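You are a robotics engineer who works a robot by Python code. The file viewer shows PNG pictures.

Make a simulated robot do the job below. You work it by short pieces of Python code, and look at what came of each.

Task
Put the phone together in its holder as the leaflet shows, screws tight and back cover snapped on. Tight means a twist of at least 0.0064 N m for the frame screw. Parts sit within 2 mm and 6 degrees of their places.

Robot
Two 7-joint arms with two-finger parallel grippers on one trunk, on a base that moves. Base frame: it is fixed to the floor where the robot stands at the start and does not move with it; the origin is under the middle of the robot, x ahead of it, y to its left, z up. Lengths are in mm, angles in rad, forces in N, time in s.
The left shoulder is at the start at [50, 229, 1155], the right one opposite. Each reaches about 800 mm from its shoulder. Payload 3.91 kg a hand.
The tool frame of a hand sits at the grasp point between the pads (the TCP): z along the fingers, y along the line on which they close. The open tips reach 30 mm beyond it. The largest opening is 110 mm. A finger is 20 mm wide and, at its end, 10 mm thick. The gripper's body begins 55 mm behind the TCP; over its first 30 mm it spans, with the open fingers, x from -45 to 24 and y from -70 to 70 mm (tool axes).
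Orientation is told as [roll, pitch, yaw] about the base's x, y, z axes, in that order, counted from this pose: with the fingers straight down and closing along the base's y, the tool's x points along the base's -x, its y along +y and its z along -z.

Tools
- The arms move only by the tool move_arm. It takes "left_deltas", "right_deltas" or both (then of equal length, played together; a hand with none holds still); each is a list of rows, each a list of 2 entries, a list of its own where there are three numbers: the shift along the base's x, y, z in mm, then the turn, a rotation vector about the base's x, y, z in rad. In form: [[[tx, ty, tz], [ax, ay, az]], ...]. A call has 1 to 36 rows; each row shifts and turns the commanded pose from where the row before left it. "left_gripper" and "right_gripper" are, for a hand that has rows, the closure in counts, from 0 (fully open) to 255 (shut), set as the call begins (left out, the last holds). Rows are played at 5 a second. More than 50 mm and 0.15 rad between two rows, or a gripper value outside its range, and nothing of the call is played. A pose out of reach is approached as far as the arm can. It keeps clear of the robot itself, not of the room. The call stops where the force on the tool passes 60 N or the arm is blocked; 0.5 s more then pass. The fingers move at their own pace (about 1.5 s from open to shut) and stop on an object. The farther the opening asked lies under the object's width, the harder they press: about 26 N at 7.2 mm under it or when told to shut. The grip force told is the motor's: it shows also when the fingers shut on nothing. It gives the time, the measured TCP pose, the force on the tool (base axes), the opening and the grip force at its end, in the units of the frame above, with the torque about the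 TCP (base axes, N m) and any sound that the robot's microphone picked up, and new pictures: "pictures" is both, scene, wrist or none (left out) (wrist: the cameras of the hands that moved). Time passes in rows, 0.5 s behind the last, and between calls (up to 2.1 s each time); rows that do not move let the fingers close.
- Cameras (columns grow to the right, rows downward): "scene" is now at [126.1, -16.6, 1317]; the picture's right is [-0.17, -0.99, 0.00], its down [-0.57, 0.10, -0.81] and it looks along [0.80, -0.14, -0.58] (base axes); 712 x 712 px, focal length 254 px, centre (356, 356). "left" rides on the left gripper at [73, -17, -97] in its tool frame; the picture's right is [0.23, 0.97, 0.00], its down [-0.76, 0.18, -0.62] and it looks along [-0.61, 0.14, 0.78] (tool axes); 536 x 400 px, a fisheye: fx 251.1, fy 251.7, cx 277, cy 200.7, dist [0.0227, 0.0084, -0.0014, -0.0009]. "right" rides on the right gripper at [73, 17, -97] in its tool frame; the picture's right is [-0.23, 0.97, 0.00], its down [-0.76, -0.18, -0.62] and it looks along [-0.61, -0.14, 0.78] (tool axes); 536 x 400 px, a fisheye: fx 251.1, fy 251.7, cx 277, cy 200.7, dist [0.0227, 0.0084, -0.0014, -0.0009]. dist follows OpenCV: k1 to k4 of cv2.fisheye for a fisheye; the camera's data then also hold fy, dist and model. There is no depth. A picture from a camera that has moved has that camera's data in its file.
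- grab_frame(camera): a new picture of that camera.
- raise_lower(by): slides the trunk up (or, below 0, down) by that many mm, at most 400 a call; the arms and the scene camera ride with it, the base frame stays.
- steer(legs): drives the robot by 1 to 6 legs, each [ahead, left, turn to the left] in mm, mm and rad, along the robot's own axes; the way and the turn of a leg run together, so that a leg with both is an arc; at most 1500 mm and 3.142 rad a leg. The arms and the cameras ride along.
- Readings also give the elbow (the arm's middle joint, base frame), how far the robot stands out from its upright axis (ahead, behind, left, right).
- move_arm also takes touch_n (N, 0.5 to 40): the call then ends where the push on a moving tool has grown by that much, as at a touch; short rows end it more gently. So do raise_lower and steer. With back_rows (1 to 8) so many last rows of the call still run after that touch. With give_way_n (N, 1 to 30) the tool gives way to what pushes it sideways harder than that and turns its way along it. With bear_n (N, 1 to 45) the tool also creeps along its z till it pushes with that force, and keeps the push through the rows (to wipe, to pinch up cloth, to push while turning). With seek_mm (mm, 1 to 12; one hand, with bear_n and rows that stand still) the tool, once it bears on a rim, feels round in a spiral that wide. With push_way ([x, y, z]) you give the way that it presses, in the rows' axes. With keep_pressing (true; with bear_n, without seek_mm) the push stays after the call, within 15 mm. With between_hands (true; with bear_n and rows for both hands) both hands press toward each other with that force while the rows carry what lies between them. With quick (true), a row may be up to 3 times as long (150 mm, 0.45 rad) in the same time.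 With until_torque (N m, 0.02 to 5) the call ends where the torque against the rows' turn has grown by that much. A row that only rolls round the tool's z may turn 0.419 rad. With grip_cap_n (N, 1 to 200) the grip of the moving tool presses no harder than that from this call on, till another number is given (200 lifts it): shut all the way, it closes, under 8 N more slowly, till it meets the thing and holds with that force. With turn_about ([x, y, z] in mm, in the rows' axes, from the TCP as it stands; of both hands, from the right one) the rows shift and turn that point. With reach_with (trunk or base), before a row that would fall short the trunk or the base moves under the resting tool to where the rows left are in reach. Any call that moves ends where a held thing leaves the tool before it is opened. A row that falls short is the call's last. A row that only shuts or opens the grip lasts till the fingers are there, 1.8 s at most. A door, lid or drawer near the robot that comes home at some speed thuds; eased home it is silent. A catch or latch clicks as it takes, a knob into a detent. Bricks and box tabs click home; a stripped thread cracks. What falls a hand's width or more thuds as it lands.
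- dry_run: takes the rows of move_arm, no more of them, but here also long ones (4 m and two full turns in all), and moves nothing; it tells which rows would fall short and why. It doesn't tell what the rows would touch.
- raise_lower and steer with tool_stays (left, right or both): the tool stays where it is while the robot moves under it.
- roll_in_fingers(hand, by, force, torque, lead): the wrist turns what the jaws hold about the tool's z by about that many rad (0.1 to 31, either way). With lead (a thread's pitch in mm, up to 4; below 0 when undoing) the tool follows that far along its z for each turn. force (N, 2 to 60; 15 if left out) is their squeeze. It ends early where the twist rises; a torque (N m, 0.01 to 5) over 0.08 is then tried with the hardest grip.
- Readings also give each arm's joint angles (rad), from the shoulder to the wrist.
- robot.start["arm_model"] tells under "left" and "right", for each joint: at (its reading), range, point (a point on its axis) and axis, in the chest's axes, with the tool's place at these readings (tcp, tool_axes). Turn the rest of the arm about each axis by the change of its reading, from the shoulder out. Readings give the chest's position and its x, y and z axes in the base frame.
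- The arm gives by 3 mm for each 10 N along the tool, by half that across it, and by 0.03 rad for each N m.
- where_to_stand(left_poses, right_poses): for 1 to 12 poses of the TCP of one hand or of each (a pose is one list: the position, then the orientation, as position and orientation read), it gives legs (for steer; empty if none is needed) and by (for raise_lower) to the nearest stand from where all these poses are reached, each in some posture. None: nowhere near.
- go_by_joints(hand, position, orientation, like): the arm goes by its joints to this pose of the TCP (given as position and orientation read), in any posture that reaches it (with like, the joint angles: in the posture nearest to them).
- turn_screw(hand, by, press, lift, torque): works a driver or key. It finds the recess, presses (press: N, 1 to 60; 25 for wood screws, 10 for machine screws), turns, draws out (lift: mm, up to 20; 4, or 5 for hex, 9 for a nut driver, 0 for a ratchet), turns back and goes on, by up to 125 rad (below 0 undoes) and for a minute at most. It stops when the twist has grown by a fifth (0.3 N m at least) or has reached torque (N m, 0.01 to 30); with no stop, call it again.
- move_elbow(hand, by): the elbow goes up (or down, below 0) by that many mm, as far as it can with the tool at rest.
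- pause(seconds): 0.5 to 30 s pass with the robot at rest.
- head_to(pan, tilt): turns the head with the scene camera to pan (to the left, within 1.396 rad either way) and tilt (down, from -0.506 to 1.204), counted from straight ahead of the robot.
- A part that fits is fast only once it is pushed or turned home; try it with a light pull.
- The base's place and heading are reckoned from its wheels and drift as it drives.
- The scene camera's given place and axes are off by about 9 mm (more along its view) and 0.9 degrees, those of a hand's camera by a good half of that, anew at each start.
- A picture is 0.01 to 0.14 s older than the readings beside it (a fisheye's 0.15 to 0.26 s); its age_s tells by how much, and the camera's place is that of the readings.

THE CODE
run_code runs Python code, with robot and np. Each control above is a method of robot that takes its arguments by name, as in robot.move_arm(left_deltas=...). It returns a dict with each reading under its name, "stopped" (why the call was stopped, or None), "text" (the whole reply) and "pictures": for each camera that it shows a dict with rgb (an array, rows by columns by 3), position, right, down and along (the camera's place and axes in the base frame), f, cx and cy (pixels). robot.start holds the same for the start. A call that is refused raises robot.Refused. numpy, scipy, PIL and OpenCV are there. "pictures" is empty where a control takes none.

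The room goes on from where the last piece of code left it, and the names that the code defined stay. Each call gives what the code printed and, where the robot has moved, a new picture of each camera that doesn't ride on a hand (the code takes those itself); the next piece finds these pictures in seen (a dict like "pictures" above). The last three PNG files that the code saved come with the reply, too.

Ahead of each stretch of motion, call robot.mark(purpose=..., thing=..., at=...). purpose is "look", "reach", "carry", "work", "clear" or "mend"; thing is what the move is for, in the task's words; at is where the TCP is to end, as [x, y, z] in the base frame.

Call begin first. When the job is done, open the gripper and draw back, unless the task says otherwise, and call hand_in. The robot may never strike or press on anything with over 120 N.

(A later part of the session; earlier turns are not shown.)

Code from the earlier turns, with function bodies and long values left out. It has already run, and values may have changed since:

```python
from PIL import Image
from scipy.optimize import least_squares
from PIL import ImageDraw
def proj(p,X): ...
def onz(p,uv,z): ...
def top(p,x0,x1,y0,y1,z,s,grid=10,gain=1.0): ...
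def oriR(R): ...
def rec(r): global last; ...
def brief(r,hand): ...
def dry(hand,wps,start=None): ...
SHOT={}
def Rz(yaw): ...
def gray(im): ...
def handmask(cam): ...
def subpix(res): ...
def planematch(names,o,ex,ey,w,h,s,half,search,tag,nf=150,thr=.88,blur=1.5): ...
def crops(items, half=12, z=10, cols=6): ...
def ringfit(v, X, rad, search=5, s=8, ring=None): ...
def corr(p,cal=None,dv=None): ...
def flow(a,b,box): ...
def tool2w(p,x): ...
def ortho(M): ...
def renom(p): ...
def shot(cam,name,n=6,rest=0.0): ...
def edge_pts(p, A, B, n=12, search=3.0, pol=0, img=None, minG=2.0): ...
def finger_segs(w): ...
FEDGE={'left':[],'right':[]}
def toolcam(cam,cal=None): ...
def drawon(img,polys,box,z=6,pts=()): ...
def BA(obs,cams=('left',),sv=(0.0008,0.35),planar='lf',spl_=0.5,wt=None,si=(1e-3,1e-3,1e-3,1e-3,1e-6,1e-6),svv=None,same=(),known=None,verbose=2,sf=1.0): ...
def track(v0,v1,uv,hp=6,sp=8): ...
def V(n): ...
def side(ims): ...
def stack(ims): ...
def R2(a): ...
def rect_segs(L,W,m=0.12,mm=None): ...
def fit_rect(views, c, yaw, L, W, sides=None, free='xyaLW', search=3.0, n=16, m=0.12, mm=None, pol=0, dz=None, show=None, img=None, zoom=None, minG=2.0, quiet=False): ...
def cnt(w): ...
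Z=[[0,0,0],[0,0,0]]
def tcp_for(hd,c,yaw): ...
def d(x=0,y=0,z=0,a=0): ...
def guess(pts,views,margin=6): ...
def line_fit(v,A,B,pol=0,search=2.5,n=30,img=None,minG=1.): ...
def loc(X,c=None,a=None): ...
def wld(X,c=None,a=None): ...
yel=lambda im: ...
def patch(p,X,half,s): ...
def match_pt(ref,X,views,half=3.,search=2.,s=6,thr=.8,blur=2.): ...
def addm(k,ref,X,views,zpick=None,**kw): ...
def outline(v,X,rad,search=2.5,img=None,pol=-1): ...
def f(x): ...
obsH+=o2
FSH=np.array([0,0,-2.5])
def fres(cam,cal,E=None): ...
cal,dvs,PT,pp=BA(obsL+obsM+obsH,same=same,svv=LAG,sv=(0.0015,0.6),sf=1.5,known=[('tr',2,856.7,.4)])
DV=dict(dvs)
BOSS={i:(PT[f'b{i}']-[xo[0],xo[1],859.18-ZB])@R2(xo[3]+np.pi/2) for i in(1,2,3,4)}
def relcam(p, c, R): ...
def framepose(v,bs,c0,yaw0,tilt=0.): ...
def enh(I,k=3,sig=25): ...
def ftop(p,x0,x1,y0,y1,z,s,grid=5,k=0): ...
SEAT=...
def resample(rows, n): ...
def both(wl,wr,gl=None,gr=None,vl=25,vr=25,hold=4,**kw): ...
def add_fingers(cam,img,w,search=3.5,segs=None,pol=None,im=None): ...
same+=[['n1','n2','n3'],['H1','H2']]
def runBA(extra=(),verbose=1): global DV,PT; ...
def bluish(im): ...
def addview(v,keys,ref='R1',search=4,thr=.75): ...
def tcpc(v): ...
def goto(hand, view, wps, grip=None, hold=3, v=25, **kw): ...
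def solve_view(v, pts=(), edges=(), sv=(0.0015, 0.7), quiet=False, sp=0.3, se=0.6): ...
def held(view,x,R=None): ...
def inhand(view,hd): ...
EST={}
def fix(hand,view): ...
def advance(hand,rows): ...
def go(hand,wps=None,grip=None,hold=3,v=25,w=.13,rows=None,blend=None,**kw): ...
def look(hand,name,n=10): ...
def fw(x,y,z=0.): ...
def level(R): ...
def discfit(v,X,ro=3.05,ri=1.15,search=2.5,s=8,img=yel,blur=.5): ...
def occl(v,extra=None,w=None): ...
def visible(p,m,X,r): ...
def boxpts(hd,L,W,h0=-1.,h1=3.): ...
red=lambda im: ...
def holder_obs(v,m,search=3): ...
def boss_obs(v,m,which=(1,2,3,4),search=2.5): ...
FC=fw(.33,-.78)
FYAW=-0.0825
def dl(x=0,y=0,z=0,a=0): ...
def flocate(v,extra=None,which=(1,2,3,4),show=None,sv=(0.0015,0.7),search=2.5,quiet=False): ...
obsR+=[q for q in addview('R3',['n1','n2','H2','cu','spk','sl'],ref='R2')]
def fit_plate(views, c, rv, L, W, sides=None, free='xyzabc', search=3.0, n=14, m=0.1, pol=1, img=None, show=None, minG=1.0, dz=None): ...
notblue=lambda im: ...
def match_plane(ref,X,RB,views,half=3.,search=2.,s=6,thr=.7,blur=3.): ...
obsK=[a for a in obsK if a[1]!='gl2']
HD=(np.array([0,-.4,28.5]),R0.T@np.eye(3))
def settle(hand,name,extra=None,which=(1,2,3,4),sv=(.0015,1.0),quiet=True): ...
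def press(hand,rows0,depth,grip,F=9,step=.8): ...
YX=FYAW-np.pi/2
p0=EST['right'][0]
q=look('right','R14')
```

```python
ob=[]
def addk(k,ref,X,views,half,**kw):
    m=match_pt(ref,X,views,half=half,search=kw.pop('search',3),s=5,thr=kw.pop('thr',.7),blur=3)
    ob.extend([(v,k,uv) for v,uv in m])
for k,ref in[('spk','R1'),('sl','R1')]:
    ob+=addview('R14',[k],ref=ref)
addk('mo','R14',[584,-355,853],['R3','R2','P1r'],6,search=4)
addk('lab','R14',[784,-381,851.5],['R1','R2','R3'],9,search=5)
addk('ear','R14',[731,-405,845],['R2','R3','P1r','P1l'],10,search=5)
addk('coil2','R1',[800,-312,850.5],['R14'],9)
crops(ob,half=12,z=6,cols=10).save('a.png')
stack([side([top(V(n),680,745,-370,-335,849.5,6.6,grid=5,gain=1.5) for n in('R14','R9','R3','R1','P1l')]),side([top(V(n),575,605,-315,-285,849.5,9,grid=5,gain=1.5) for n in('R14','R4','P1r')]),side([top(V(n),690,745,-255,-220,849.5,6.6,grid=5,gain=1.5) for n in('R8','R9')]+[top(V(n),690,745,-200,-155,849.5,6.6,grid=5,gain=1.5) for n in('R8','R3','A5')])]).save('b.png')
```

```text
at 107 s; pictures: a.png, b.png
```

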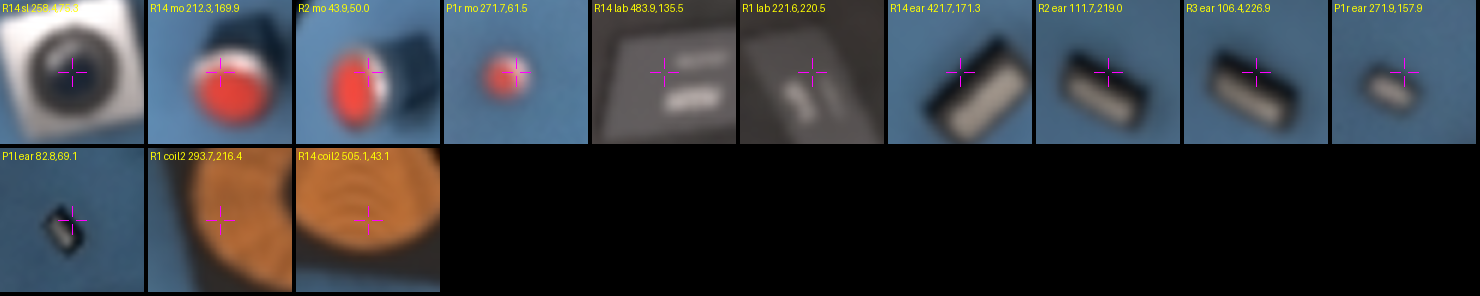

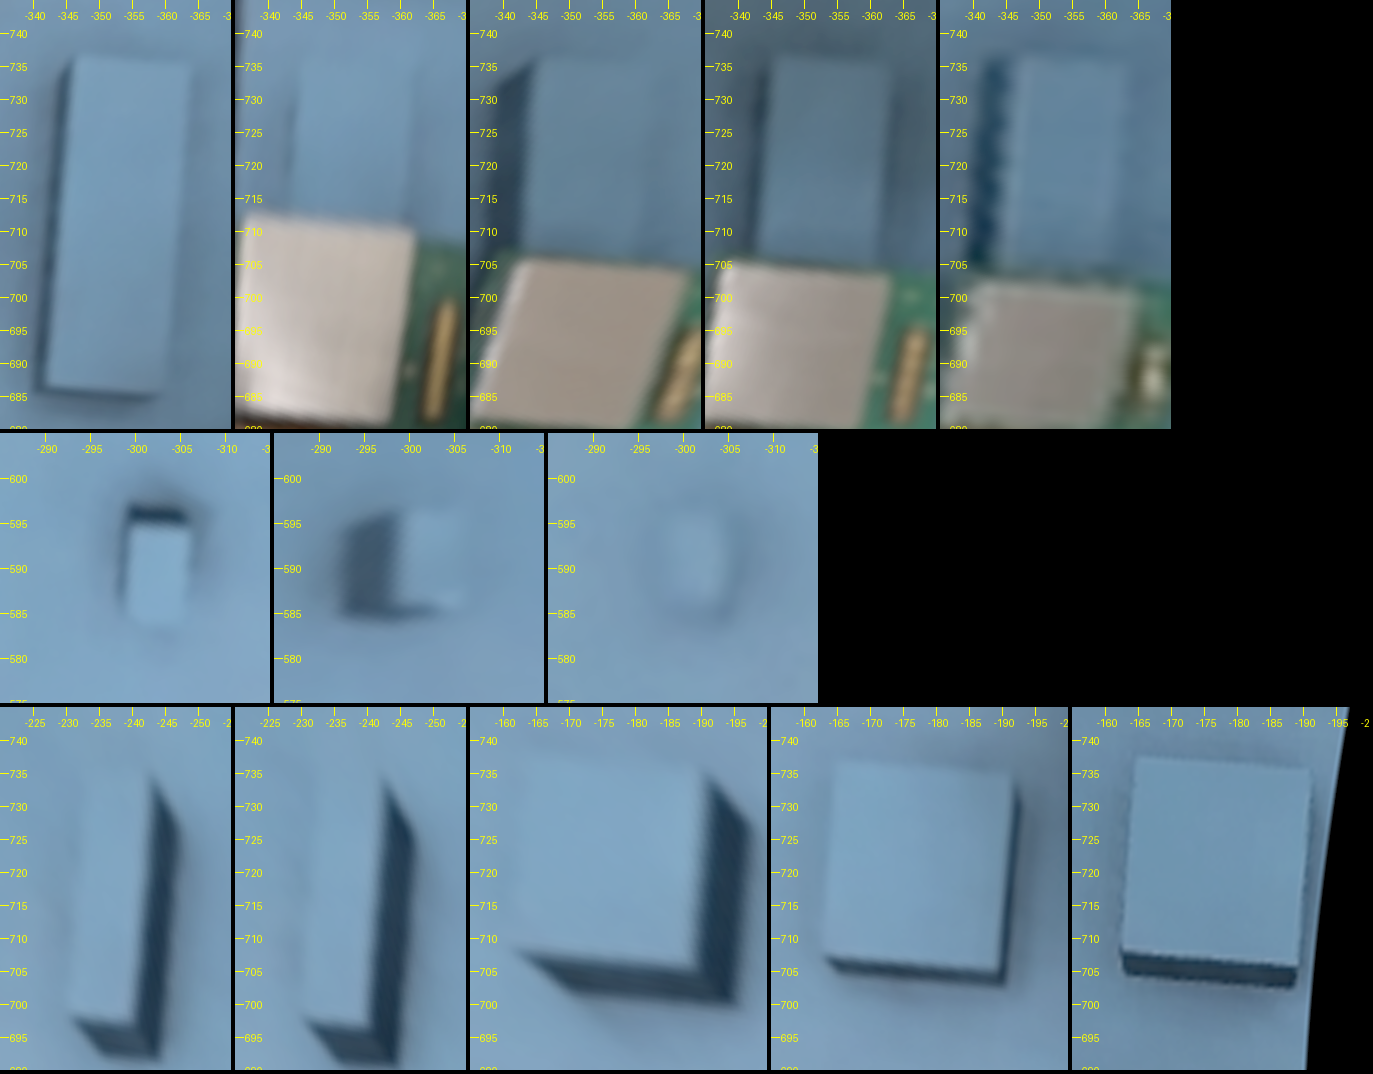

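```python
ob=[a for a in ob if a[1]!='coil2']
ob+=[('R14','spk',uv) for v,uv in match_pt('R1',onz(V('R1'),[a[2] for a in obsR if a[:2]==('R1','spk')][0],PT['spk'][2]),['R14'],half=3,search=.4,s=5,thr=2)[1:]]
obsK+=ob
for v,ex in[('R4',boxpts(HD,54,15)),('R10',boxpts(HD,43,39)),('R13',None)]:
    if v!='R4' or True: obsK+=holder_obs(v,occl(v,ex))+boss_obs(v,occl(v,ex))
same+=[['F1','F2','F3','F4']]
runBA(extra=obsK,verbose=1)
print({k:PT[k] for k in['F1','F2','F3','F4','mo','lab','ear','sl']})
print([loc(PT[f'F{i}'],FC,FYAW)-BOSS[i] for i in(1,2,3,4)])
dark=lambda im:-im[...,2].astype(float)
xb=fit_rect(['R1','R3','R8','R14'],[630.3,-360.8,853],-.087,9.6,9.6,sides={'R1':['+x','-x','-y'],'R3':['+x','-x'],'R8':['+x','+y'],'R14':['+x','-x','-y']},img=dark,pol=1,free='xyzLW',n=6,m=.2,search=2,show='a.png')
```

```text
cost 292 prior 120
left rot mrad [ 8.4   8.19 -2.47] t [-2.8   1.13 -2.67] sd [1.66 1.34 1.17] [0.25 0.33 0.3 ] finger rms 0.5305830451365132
right rot mrad [-5.14  4.75 -7.03] t [-1.2   3.02 -1.75] sd [1.87 1.34 1.13] [0.26 0.34 0.32] finger rms 0.8043619511099015
scene rot mrad [-7.98 -5.75 -3.62] t [ 7.13 -1.22 -4.13] sd [5.   4.39 2.6 ] [2.46 2.66 1.22] finger rms None
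A1 22 med/max err 0.09 0.20 lf177 [1.3  2.96 7.12] [-1.32 -0.44 -0.13]
A11 9 med/max err 0.10 0.27 n1 [-0.32 -0.19 -0.25] [ 0.2   0.19 -0.65]
A2 4 med/max err 0.26 0.33 lf201 [-2.34  2.11 -2.16] [1.74 0.6  2.24]
A2c 10 med/max err 0.17 1.07 n1 [ 0.54 -0.34  0.09] [-0.21 -0.75 -0.51]
A3 8 med/max err 0.13 0.35 l1 [0.   0.31 0.13] [-0.09  0.21  0.37]
A5 3 med/max err 0.04 0.21 n1 [ 0.3  -0.83 -0.06] [-0.59 -0.06 -0.58]
A6 5 med/max err 0.08 0.15 p3 [0.21 0.09 0.44] [ 0.28  0.04 -0.44]
A8 5 med/max err 0.07 0.13 p3 [ 0.11  0.4  -0.18] [ 0.14  0.03 -0.26]
B1 13 med/max err 0.16 0.98 n1 [-0.08  0.11 -2.12] [-1.12  0.32  1.49]
B2 9 med/max err 0.13 0.23 tx2 [ 0.47 -0.03 -0.81] [-0.49 -0.79 -0.03]
B5 7 med/max err 0.10 0.39 H1 [0.87 0.26 0.52] [ 0.33 -0.91 -0.09]
B6 7 med/max err 0.11 0.28 F3 [ 0.35 -0.26  0.08] [-0.29 -0.35 -0.53]
B7 9 med/max err 0.06 0.20 l3 [ 0.32 -0.02  0.48] [ 0.19 -0.34 -0.06]
L0 130 med/max err 0.09 0.31 lf193 [38.17  7.82 14.19] [-2.25 10.18 -0.99]
L1 101 med/max err 0.07 0.21 lf28 [-4.61 -1.52  0.57] [-0.53  0.41  0.45]
L2 95 med/max err 0.07 0.24 lf158 [-4.04 -0.22  0.09] [ 1.88 -1.66 -0.78]
L3 103 med/max err 0.08 0.37 lf163 [-3.85  0.9   0.91] [ 1.1   0.91 -0.28]
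L4 85 med/max err 0.07 0.30 lf56 [-3.01 -2.66 -1.13] [ 1.86 -0.2  -1.07]
L5 54 med/max err 0.06 0.23 lf186 [-2.37 -2.18 -0.78] [ 0.4  -1.36 -1.55]
P1l 168 med/max err 0.10 9.40 lf199 [-1.14 -0.83  0.35] [-0.16  0.2   0.07]
P1r 14 med/max err 0.30 0.69 n3 [-0.43  0.24  1.85] [-0.04  0.63 -0.96]
P1s 12 med/max err 0.26 0.85 cu [-0.18 -0.13 -0.08] [ 0.07 -0.01 -0.04]
R1 20 med/max err 0.12 0.63 H2 [ 0.93 -0.03  0.3 ] [ 0.43 -0.64 -0.75]
R10 9 med/max err 0.13 0.29 F3 [-0.13 -1.14  0.07] [ 0.26 -0.37 -1.11]
R13 9 med/max err 0.10 0.20 H4 [-0.3   1.13 -1.24] [-0.06  0.17  0.9 ]
R14 4 med/max err 0.12 0.17 ear [ 0.77  0.14 -0.29] [ 0.32 -0.72  0.25]
R2 17 med/max err 0.11 0.28 mc2 [ 0.25 -0.13 -0.78] [-0.5  -0.23 -0.15]
R3 11 med/max err 0.16 0.55 mc1 [ 0.89  0.03 -0.33] [-0.36 -1.39 -0.54]
R4 8 med/max err 0.14 0.34 H1 [ 0.01 -0.73  1.84] [ 0.13 -0.06 -0.11]
R8 10 med/max err 0.33 2.52 n3 [ 0.03  1.71 -1.72] [0.74 0.09 0.35]
{'F1': array([ 642.69, -159.02,  861.72]), 'F2': array([ 581.13, -154.39,  861.69]), 'F3': array([606.51, -64.81, 861.71]), 'F4': array([653.59, -24.84, 861.75]), 'mo': array([ 585.25, -353.61,  854.01]), 'lab': array([ 782.51, -379.14,  852.72]), 'ear': array([ 730.65, -403.23,  845.65]), 'sl': array([ 634.83, -305.74,  855.39])}
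[array([ 0.12,  0.36, -0.02]), array([ 0.28, -0.04, -0.05]), array([ 0.03,  0.26, -0.04]), array([0.1 , 0.35, 0.01])]
rect c [ 630.38 -359.9   854.21] yaw -0.0870 L 9.62 W 10.19 med res 0.10 [('R1', '+x', 6), ('R1', '-x', 6), ('R1', '-y', 6), ('R3', '+x', 6), ('R3', '-x', 6), ('R8', '+x', 6), ('R8', '+y', 6), ('R14', '+x', 6), ('R14', '-x', 6), ('R14', '-y', 6)]
at 107 s; pictures: a.png
```

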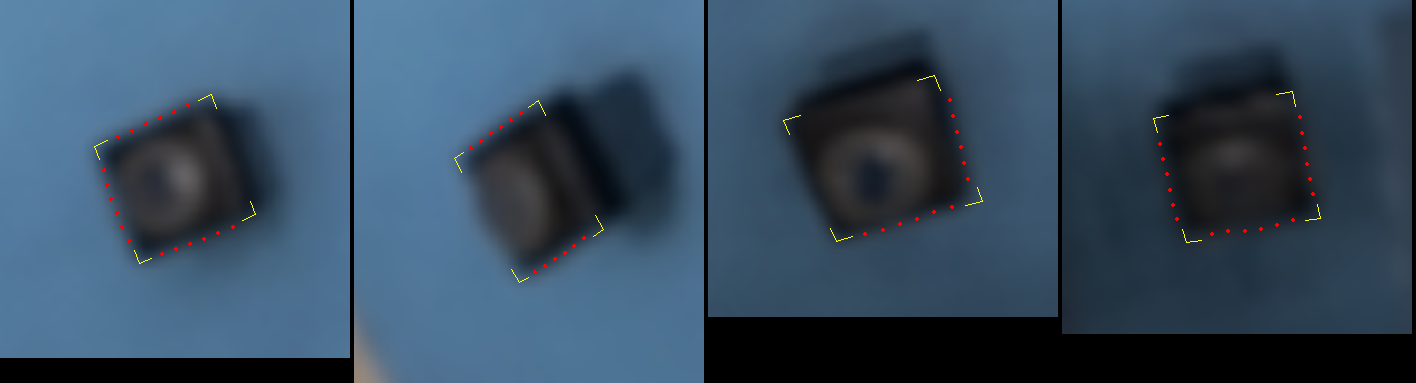

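```python
FC=fw(.13,.25)
def fshift(cam):
    E=FEDGE[cam]; tc=toolcam(cam); X=np.array([e[0] for e in E])+FSH; U=np.array([e[1] for e in E]); N=np.array([e[2] for e in E])
    return least_squares(lambda x:((proj(tc,X+[x[0],x[1],0])-U)*N).sum(1),np.zeros(2)).x
print(fshift('right'),fshift('left'))
GO={c:np.r_[fshift(c),0] for c in('left','right')}
xb=fit_rect(['R14'],[630.3,-360.8,853.6],-.087,9.7,9.7,sides=['+x','-x','-y'],img=dark,pol=1,free='xy',n=6,m=.2,search=2)
fix('right','R14')
def pick(hand,c,ztip,yaw,width,off=(0,0),squeeze=4.3,name=None):
    R=Rz(yaw); tg=np.array([c[0],c[1],ztip+30])-R@(np.array([off[0],off[1],0])+GO[hand]); print('pick tcp',tg)
    p0=EST[hand][0]; wp=[]
    if p0[2]-tg[2]>7: wp.append((np.r_[tg[:2],max(tg[2]+5,p0[2]-6)],R,5))
    r=go(hand,wp+[(tg,R,2.5)],hold=1,touch_n=3)
    if r['stopped']: return None
    r=go(hand,rows=[Z]*4,grip=cnt(width-squeeze),hold=0)
    if name: look(hand,name)
    return r
pick('right',xb[:3],851.0,-.087-np.pi/2,9.6,off=(-6.5,0),name='R15')
side([top(V(n),610,650,-380,-340,853.6,14,grid=5,gain=1.8) for n in('R14','R15')]).save('b.png')
```

```text
[0.67 0.16] [ 0.43 -0.13]
rect c [ 630.2  -360.31  853.6 ] yaw -0.0870 L 9.70 W 9.70 med res 0.10 [('R14', '+x', 6), ('R14', '-x', 6), ('R14', '-y', 6)]
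pick tcp [ 630.55 -354.48  881.  ]
t=108.6 right pos [630.8, -355.3, 880.6] ori [0.002, 0.0, -1.659] F [0.7, 0.5, 0.4] w 22.3 g 0.1 stopped: None
    ["right joints allow a turn about the tool's z of: [3.491, -2.443]"]
    est [ 630.55 -354.48  881.  ] [    0.     -0.  -1657.8] M [0.01, -0.02, 0.0]
t=110.0 right pos [630.9, -355.3, 880.6] ori [0.002, 0.0, -1.659] F [-0.5, -0.2, 0.3] w 9.1 g 17.1 stopped: None
    ["right joints allow a turn about the tool's z of: [3.491, -2.443]"]
    est [ 630.55 -354.48  881.  ] [    0.     -0.  -1657.8] M [-0.04, 0.02, 0.0]
at 110 s; pictures: scene, b.png
```

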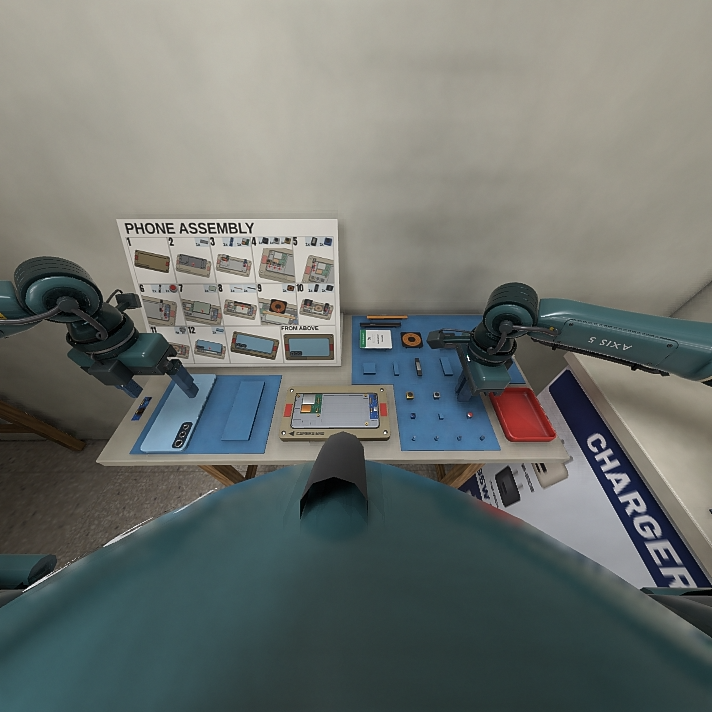

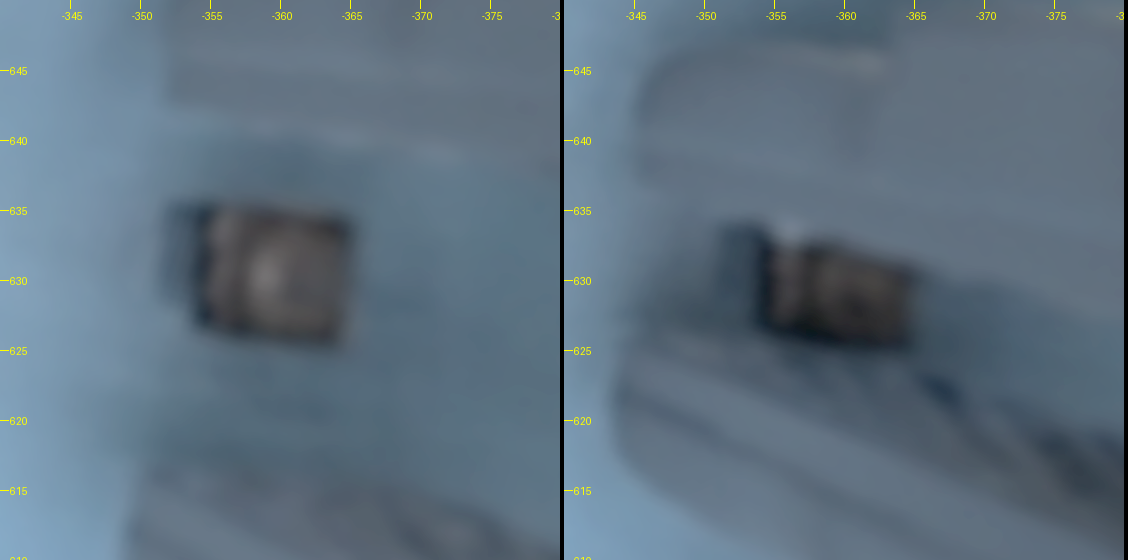

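```python
def carry(hand,hd,seat,htop,thing,yaw=None,lift=24,v=30,name=None,box=None,which=(1,2,3,4),hold=4):
    p,R=tcp_for(hd,fw(seat[0],seat[1],htop),FYAW if yaw is None else yaw); R=level(R)
    robot.mark(purpose='carry',thing=thing,at=list(p-[0,0,4]))
    p0=EST[hand][0]; dirn=p-p0; dirn[2]=0; L_=np.linalg.norm(dirn); dirn/=L_; zt=max(p0[2]+lift,p[2]+12)
    a=np.r_[(p0+dirn*min(20,L_/4))[:2],zt]; b=np.r_[(p-dirn*min(22,L_/4))[:2],max(p[2]+12,min(zt,p[2]+16))]
    go(hand,[(p0+[0,0,8],None,4),(a,None,13),(b,R,v),(p-dirn*3+[0,0,7],R,11),(p+[0,0,2.5],R,5),(p,R,2.5)],hold=hold)
    return check(hand,hd,name,box,which)
def check(hand,hd,name,box,which=(1,2,3,4),sv=(.0015,.8)):
    look(hand,name); o=flocate(name,None if box is None else boxpts(hd,*box),which,quiet=True,sv=sv); fix(hand,name)
    c,a=inhand(name,hd); l=loc(c,FC,FYAW)
    print(name,[k for _,k,_ in o],'dv',DV[name][3:],'part',l,'yaw %.4f'%((a-FYAW+np.pi/4)%(np.pi/2)-np.pi/4),'tips %.2f'%(EST[hand][0][2]-30-FC[2])); return l
def fview(v,c,half=(22,28),z=0,s=14,gain=1.,marks=()):
    p=relcam(V(v),FC,R2(FYAW)); x0,x1,y0,y1=c[0]-half[0],c[0]+half[0],c[1]-half[1],c[1]+half[1]
    q=dict(p); q['rgb']=np.clip(255*(p['rgb']/255.)**(1/gain),0,255).astype(np.uint8)
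    I=ftop(q,x0,x1,y0,y1,z,s); dd=ImageDraw.Draw(I)
    for (cx,cy,L,W) in marks:
        for sx in(-1,1):
            for sy in(-1,1):
                u_=(y1-(cy+sy*W/2))*s; v_=(x1-(cx+sx*L/2))*s
                dd.line([(u_+sy*s*1.5,v_),(u_,v_),(u_,v_+sx*s*1.5)],fill=(0,255,0))
    return I
HD=held('R15',[630.3,-360.0,853.6,-.087]); print(HD[0])
l=carry('right',HD,SEAT['black'],4.1+3.5,'black camera',name='R16',box=(10,10))
side([fview('R16',SEAT['black'],(22,24),l[2],gain=1.5,marks=[(l[0],l[1],9.7,9.7)]),fview('R16',SEAT['black'],(22,24),-.4,gain=1.,marks=[SEAT[k] for k in('black','silver')])]).save('b.png')
Image.fromarray(SHOT['R16']['rgb']).resize((1072,800),Image.LANCZOS).save('a.png')
```

```text
[-5.52  0.23 27.4 ]
t=114.7 right pos [593.9, -50.6, 893.4] ori [0.001, 0.005, -1.65] F [-0.8, -1.3, -0.4] w 9.1 g 17.2 stopped: None
    ["right joints allow a turn about the tool's z of: [2.967, -3.142]"]
    est [593.87 -50.31 893.65] [    0.3      1.5  -1652.31] M [-0.02, 0.0, -0.02]
R16 ['H1', 'H4', 'tr', 'tx1', 'F4'] dv [-0.19  0.43 -0.49] part [-26.85  40.91   8.15] yaw 0.0014 tips 5.56
at 115 s; pictures: scene, b.png, a.png
```

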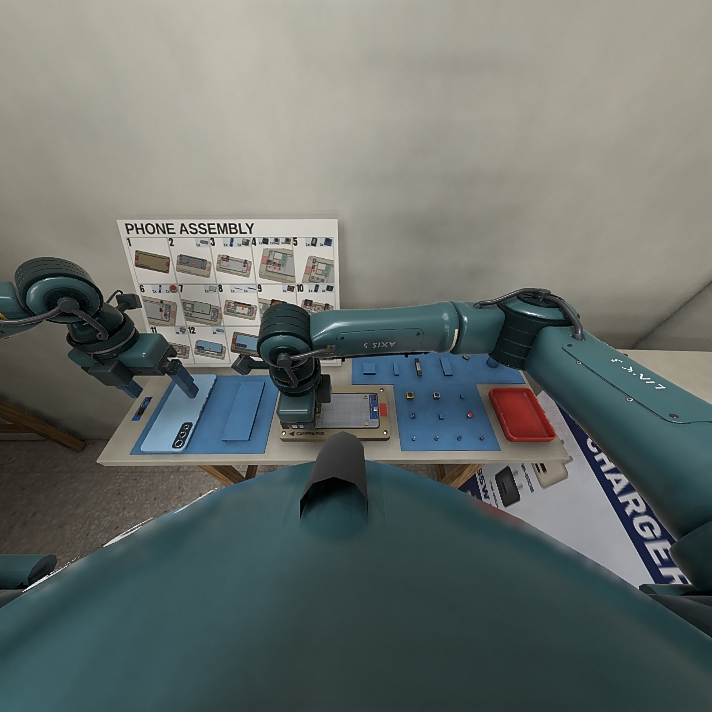

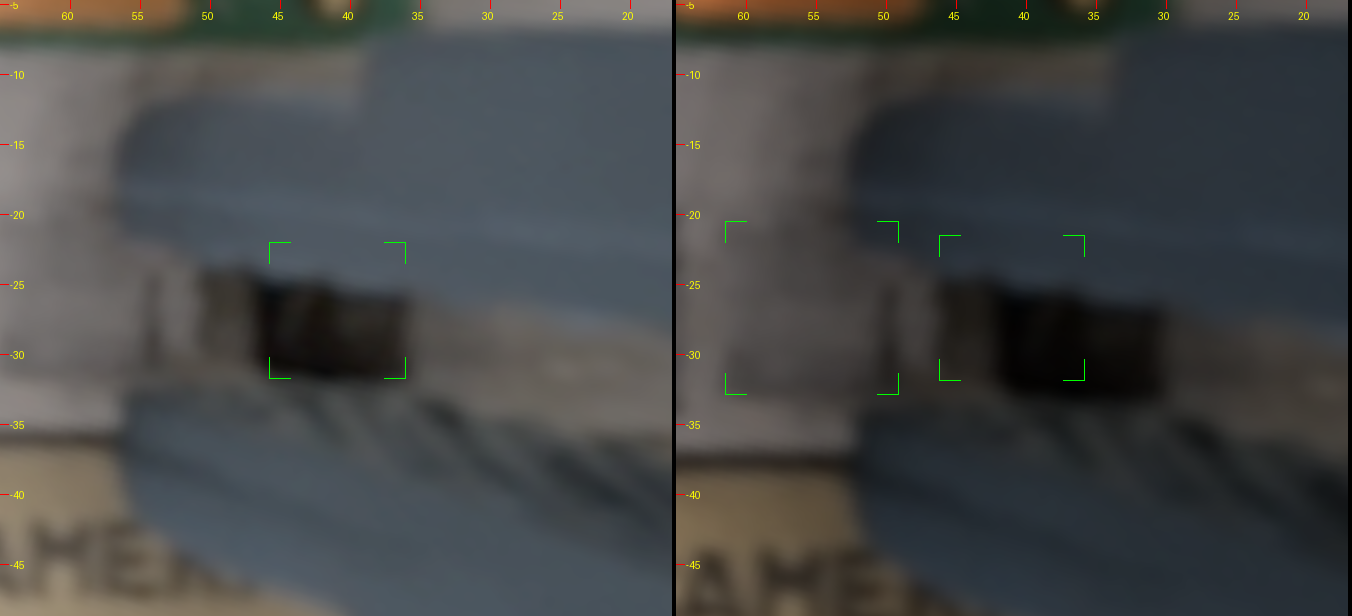

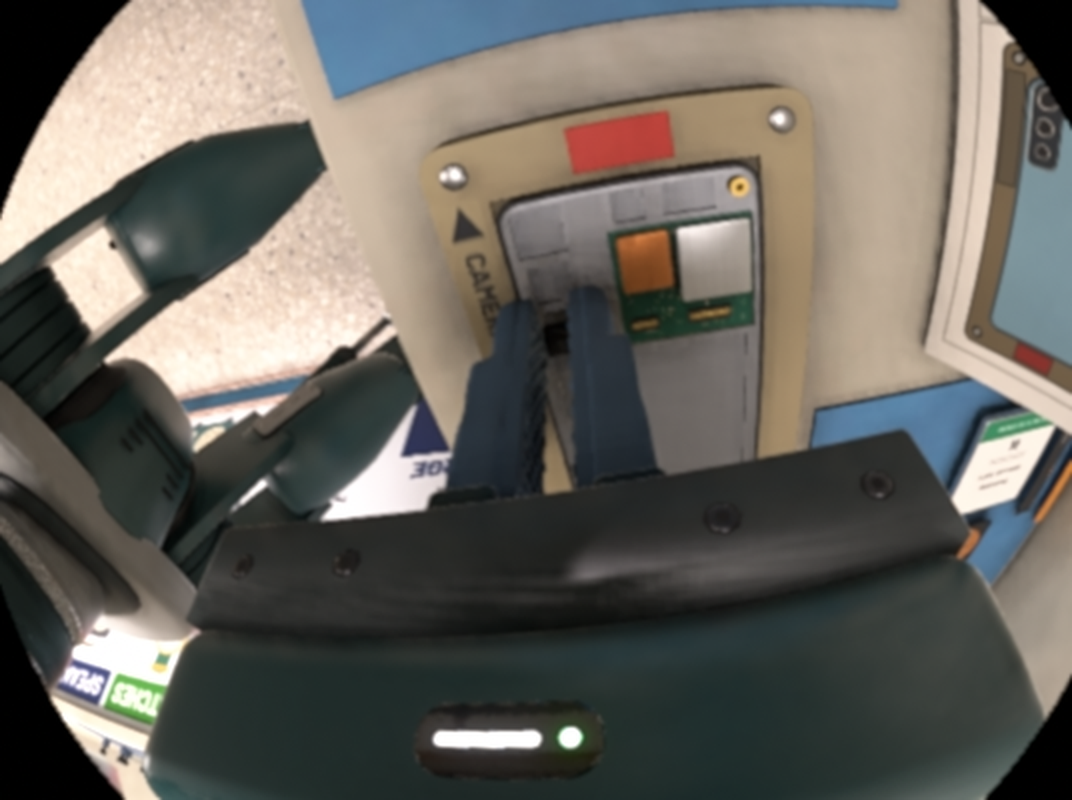

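```python
r=go('right',rows=[dl(.15,.1,-1.2),dl(z=-1.2),dl(z=-.8)]+[dl(z=-.5)]*9,hold=0,touch_n=3)
r=rec(robot.pause(seconds=0.5)); brief(r,'right')
l=check('right',HD,'R17',(10,10),sv=(.0015,1.2))
side([fview('R17',SEAT['black'],(22,24),l[2],gain=1.5,marks=[(l[0],l[1],9.7,9.7)]),fview('R17',SEAT['black'],(22,24),-.4,gain=1.,marks=[SEAT[k] for k in('black','silver')])]).save('b.png')
```

```text
t=117.8 right pos [593.6, -49.7, 888.1] ori [0.001, 0.005, -1.65] F [-0.3, 0.3, -0.8] w 9.1 g 16.5 stopped: stopped in row 12 (right hand): the force on the tool changed by as much as was asked; the commanded pose now lies on the row's line, as far along as the tool got
    ["right joints allow a turn about the tool's z of: [2.967, -3.142]", "stopped in row 12 (right hand): the force on the tool changed by as much as was asked; the commanded pose now lies on the row's line, as far along as the tool got"]
    est [593.84 -50.22 888.1 ] [    0.06     1.38 -1651.87] M [0.0, 0.01, -0.02]
t=118.3 right pos [593.9, -50.3, 889.1] ori [0.001, 0.005, -1.65] F [-0.3, -0.4, 0.5] w 9.1 g 17.4 stopped: None
R17 ['H1', 'H4', 'tr', 'tx1', 'F4'] dv [-0.14 -0.16 -1.31] part [-26.62  41.96   2.87] yaw 0.0018 tips 0.28
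at 118 s; pictures: scene, b.png
```

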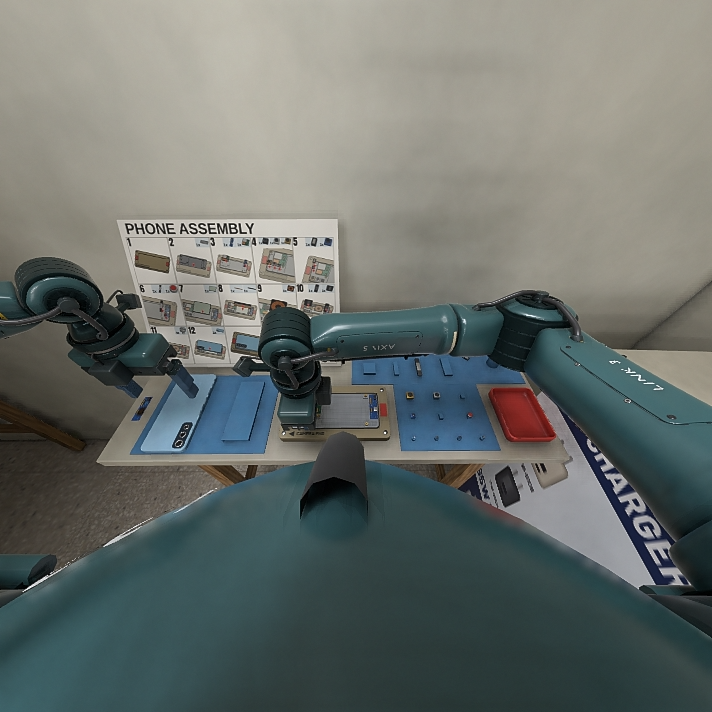

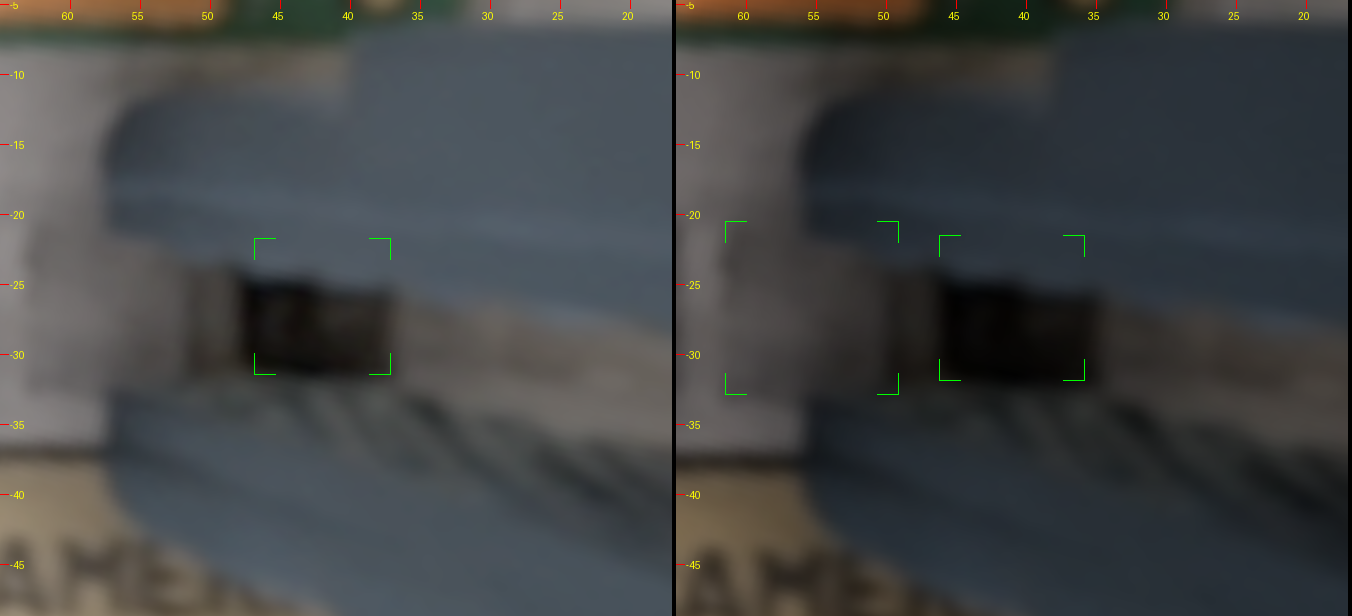

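```python
robot.mark(purpose='clear',thing='black camera',at=list(EST['right'][0]+[0,0,6]))
r=go('right',rows=[dl(z=.3),Z,Z,dl(z=2),dl(0,-1,2.3),dl(0,-2,2)],grip=cnt(14),hold=3)
check('right',HD,'R18',None)
side([fview('R18',SEAT['black'],(22,24),z,gain=1.5,marks=[SEAT[k] for k in('black','silver')]) for z in(1.8,-.2)]).save('b.png')
```

```text
t=120.4 right pos [593.8, -53.5, 894.9] ori [0.001, 0.005, -1.649] F [-0.1, -0.2, 0.1] w 14.1 g 0.1 stopped: None
    ["right joints allow a turn about the tool's z of: [2.967, -3.142]"]
    est [593.76 -52.27 895.63] [   -0.08     1.44 -1651.45] M [-0.02, -0.03, 0.03]
R18 ['H1', 'H4', 'tr', 'tx1', 'F4'] dv [0.12 0.27 0.69] part [-26.64  38.27   9.12] yaw 0.0022 tips 6.53
at 120 s; pictures: scene, b.png
```

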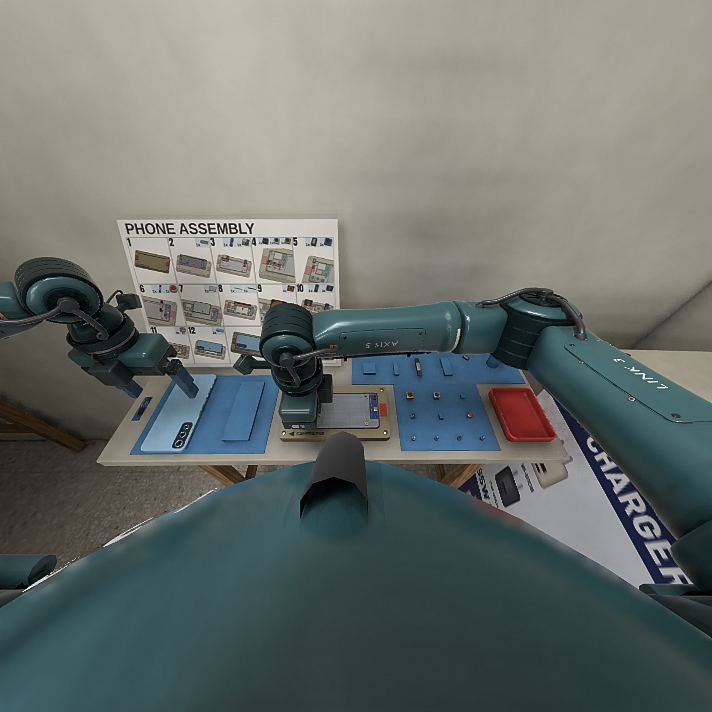

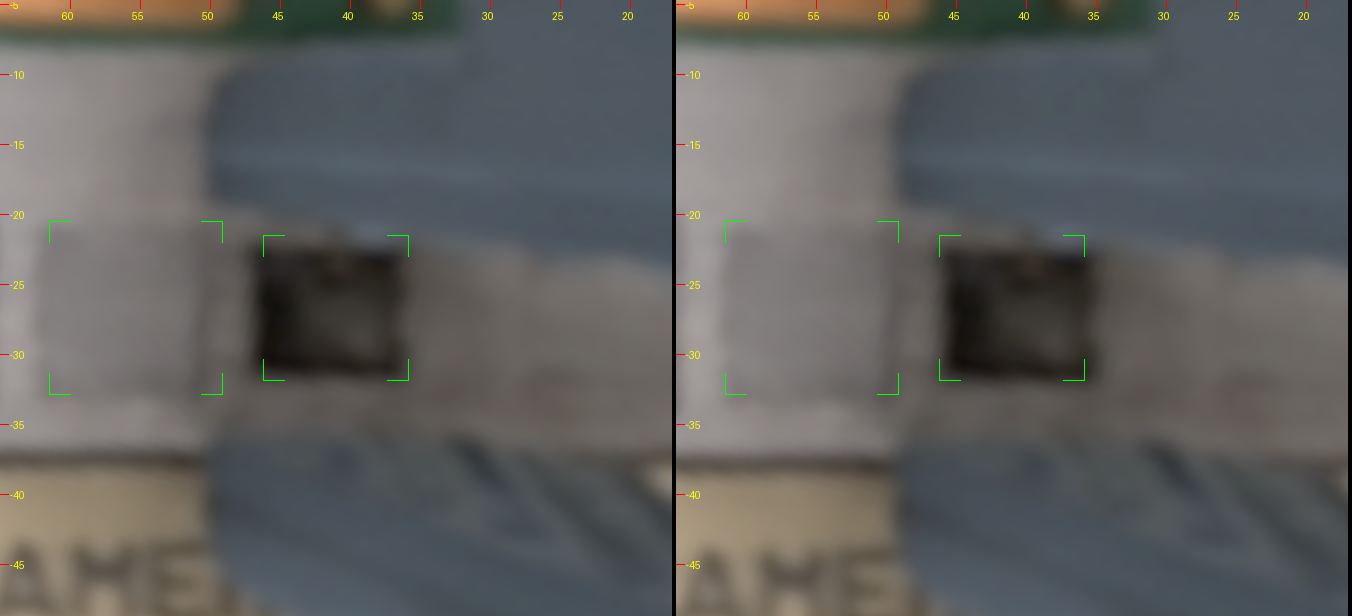

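```python
robot.mark(purpose='work',thing='black camera',at=list(fw(-27.7,43,33)))
r=press('right',[dl(-.5,-.4,0),dl(-.5,-.4,-.5)],7.5,255,F=8)
```

```text
t=123.4 right pos [592.9, -54.2, 892.4] ori [0.001, 0.005, -1.649] F [-0.7, -0.5, 1.6] w 0.3 g 19.1 stopped: stopped in row 11 (right hand): the force on the tool changed by as much as was asked; the commanded pose now lies on the row's line, as far along as the tool got
    ["right joints allow a turn about the tool's z of: [2.967, -3.142]", 'heard: snap', "stopped in row 11 (right hand): the force on the tool changed by as much as was asked; the commanded pose now lies on the row's line, as far along as the tool got"]
    est [592.62 -53.66 892.4 ] [   -0.24     1.14 -1651.13] M [0.03, -0.02, -0.01]
at 123 s; pictures: scene
```

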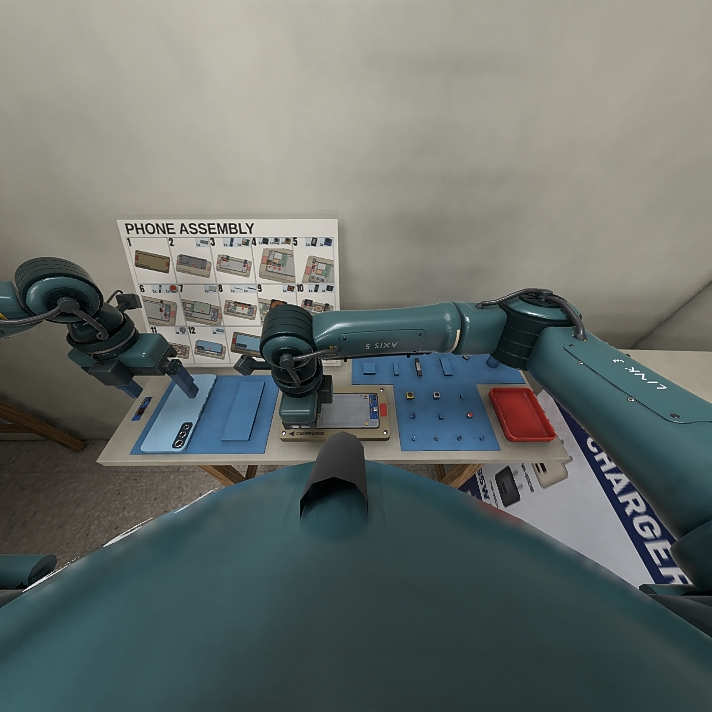

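```python
def approach(hand,c,yaw,opening,thing,ztcp=893,off=(0,0),lift=22,v=30,name=None,zmin=None):
    R=Rz(yaw); p=np.array([c[0],c[1],ztcp])-R@(np.array([off[0],off[1],0])+GO[hand])
    robot.mark(purpose='reach',thing=thing,at=[float(p[0]),float(p[1]),880.])
    p0=EST[hand][0]; dirn=p-p0; dirn[2]=0; L_=np.linalg.norm(dirn); dirn/=L_; zt=max(p0[2]+lift,zmin or 0)
    a=np.r_[(p0+dirn*min(22,L_/4))[:2],zt]; b=np.r_[(p-dirn*min(22,L_/4))[:2],max(p[2]+12,zt-4)]
    go(hand,[(p0+[0,0,8],None,8),(a,None,15),(b,R,v),(p-dirn*3+[0,0,5],R,12),(p,R,5)],grip=cnt(opening),hold=4)
    return look(hand,name)
LM={}  # landmarks on the mats: name -> (view, point, half size)
def mlocate(v,keys,search=3,sv=(.0015,.8),thr=.72,extra=None):
    m=occl(v,extra); p=V(v); o=[]
    for k in keys:
        ref,X,hf=LM[k]
        if visible(p,m,X,hf*.8):
            q=match_pt(ref,X,[v],half=hf,search=search,s=5,thr=thr,blur=3)
            if len(q)>1: o.append((k,X,q[1][1]))
    print([k for k,_,_ in o]); solve_view(v,[(X,uv,.4) for k,X,uv in o],sv=sv); fix(p['cam'],v); return o
def lmfrom(k,ref,hf):
    uv=[a[2] for a in obsR+obsK+obsH if a[0]==ref and a[1]==k][0]; LM[k]=(ref,onz(V(ref),uv,PT[k][2]),hf)
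for k,ref,hf in[('mo','R14',6),('lab','R14',9),('ear','R14',10),('sl','R14',8),('spk','R1',15),('coil','R1',14),('n2','R1',6),('n3','R1',6),('H2','R1',7)]: lmfrom(k,ref,hf)
LM['st3']=('R14',np.array([689,-350.5,849.3]),12); LM['st4']=('R14',np.array([591.5,-302,849.3]),8)
bright=lambda im:im[...,0].astype(float)
xsil=fit_rect(['R1','R3','R8','R14'],[634.9,-305.6,853.6],-.087,11.8,11.8,sides={'R1':['+x','-x','-y'],'R3':['+x','-x'],'R8':['+x','+y'],'R14':['+x','-x','-y','+y']},img=bright,pol=1,free='xyzLW',n=6,m=.2,search=2)
xg=fit_rect(['R1','R3','R8','R4'],[639.7,-250.5,854.2],-.087,13.8,13.8,sides={'R1':['+x','+y'],'R3':['+x','-x','-y'],'R8':['+x','+y'],'R4':['+x','-y']},img=yel,pol=1,free='xyzLW',n=6,m=.2,search=2)
approach('right',xsil[:3],-.087-np.pi/2,24,'silver camera',name='R19')
o=mlocate('R19',['mo','lab','ear','spk','coil','n2','st3','st4'])
x=fit_rect(['R19'],xsil[:3],-.087,xsil[4],xsil[5],img=bright,pol=1,free='xya',n=6,m=.2,search=2.5,sides=['+x','-x','-y'],show='a.png')
```

```text
rect c [ 634.95 -305.52  854.61] yaw -0.0870 L 12.04 W 11.86 med res 0.10 [('R1', '+x', 6), ('R1', '-x', 6), ('R1', '-y', 6), ('R3', '+x', 6), ('R3', '-x', 6), ('R8', '+x', 6), ('R8', '+y', 6), ('R14', '+x', 6), ('R14', '-x', 6), ('R14', '-y', 6), ('R14', '+y', 6)]
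rect c [ 639.56 -250.62  855.33] yaw -0.0870 L 14.03 W 13.89 med res 0.12 [('R1', '+x', 6), ('R1', '+y', 6), ('R3', '+x', 6), ('R3', '-x', 6), ('R3', '-y', 6), ('R8', '+x', 6), ('R8', '+y', 6), ('R4', '+x', 6), ('R4', '-y', 6)]
t=127.2 right pos [634.3, -308.3, 892.6] ori [0.001, -0.001, -1.657] F [0.1, 0.2, 0.1] w 23.9 g 0.0 stopped: None
    ["right joints allow a turn about the tool's z of: [3.491, -2.618]"]
    est [ 634.6  -306.81  892.88] [    0.3     -0.3  -1657.56] M [0.06, 0.01, 0.01]
['lab', 'spk', 'coil', 'st3', 'st4']
R19 dv [-0.57  0.4  -0.18] [0.28 0.15 0.18] pt res [0.23 0.4  0.18 0.54 0.1 ] edge rms 0.00 tcp [ 634.83 -307.19  892.88]
rect c [ 634.83 -306.17  854.61] yaw -0.0768 L 12.04 W 11.86 med res 0.10 [('R19', '+x', 6), ('R19', '-x', 6), ('R19', '-y', 6)]
at 127 s; pictures: scene, a.png
```

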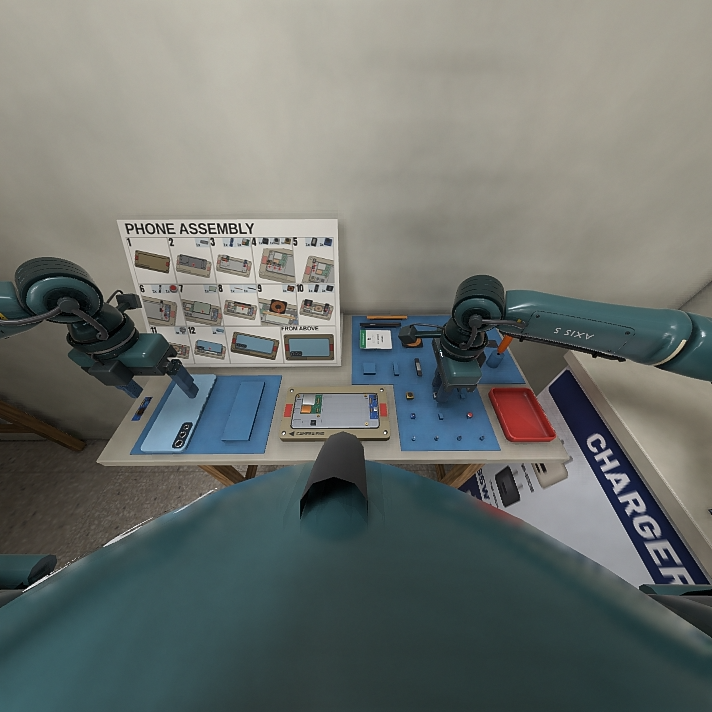

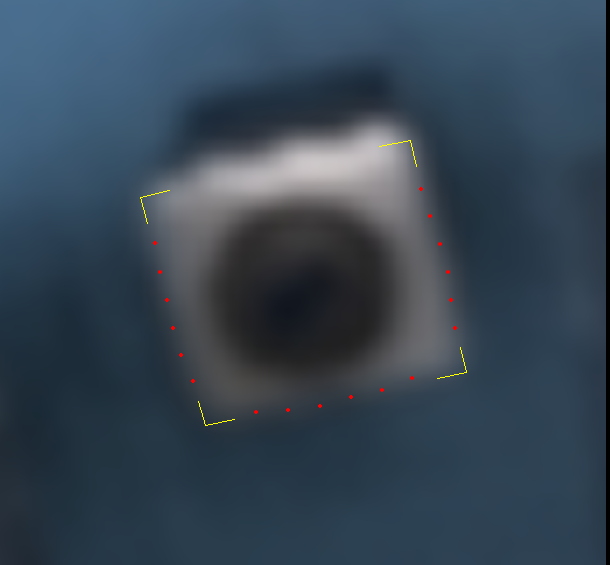

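```python
cs_=[634.9,-305.65,853.5]
r=pick('right',cs_,851.0,-.085-np.pi/2,11.7,name='R20')
assert r is not None and 10<r['right_gripper_width']<12.5
o=mlocate('R20',['mo','lab','ear','spk','coil','n2','st3','st4'])
t,Rt=tcpc('R20'); HD=held('R20',[*cs_,-.085]); print(HD[0]); HD[0][1]=GO['right'][1]
l=carry('right',HD,SEAT['silver'],4.2+3.5,'silver camera',name='R21',box=(12,12))
side([fview('R21',SEAT['silver'],(22,24),l[2],gain=1.5,marks=[(l[0],l[1],11.8,11.8)]),fview('R21',SEAT['silver'],(22,24),-.4,gain=1.,marks=[SEAT[k] for k in('black','silver','gold')])]).save('b.png')
```

```text
pick tcp [ 634.69 -306.3   881.  ]
t=128.6 right pos [635.5, -305.4, 880.1] ori [0.001, -0.001, -1.657] F [0.0, 0.4, -0.5] w 23.9 g 0.0 stopped: None
    ["right joints allow a turn about the tool's z of: [3.491, -2.618]"]
    est [ 634.69 -306.3   881.  ] [    0.     -0.  -1655.8] M [-0.04, 0.02, 0.02]
t=130.3 right pos [635.4, -305.4, 880.1] ori [0.001, -0.001, -1.657] F [0.1, 0.0, 0.2] w 11.4 g 12.9 stopped: None
    ["right joints allow a turn about the tool's z of: [3.491, -2.618]"]
    est [ 634.69 -306.3   881.  ] [    0.     -0.  -1655.8] M [0.0, 0.01, -0.01]
['lab', 'spk', 'coil', 'st3', 'st4']
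R20 dv [-0.14  0.42 -0.13] [ 0.86 -0.82  0.29] pt res [0.34 0.49 0.29 0.86 0.12] edge rms 0.00 tcp [ 635.69 -306.16  880.27]
[ 0.45 -0.84 26.77]
t=135.2 right pos [592.8, -42.4, 894.1] ori [0.0, 0.002, -1.652] F [-0.3, 0.1, 1.2] w 11.4 g 11.8 stopped: None
    ["right joints allow a turn about the tool's z of: [2.967, -3.142]"]
    est [594.07 -42.04 893.48] [   -0.       0.6  -1652.65] M [-0.02, 0.0, -0.01]
R21 ['H1', 'H4', 'tr', 'F4'] dv [-0.03  0.21 -0.43] part [-27.22  55.22   8.43] yaw 0.0006 tips 5.20
at 135 s; pictures: scene, b.png
```

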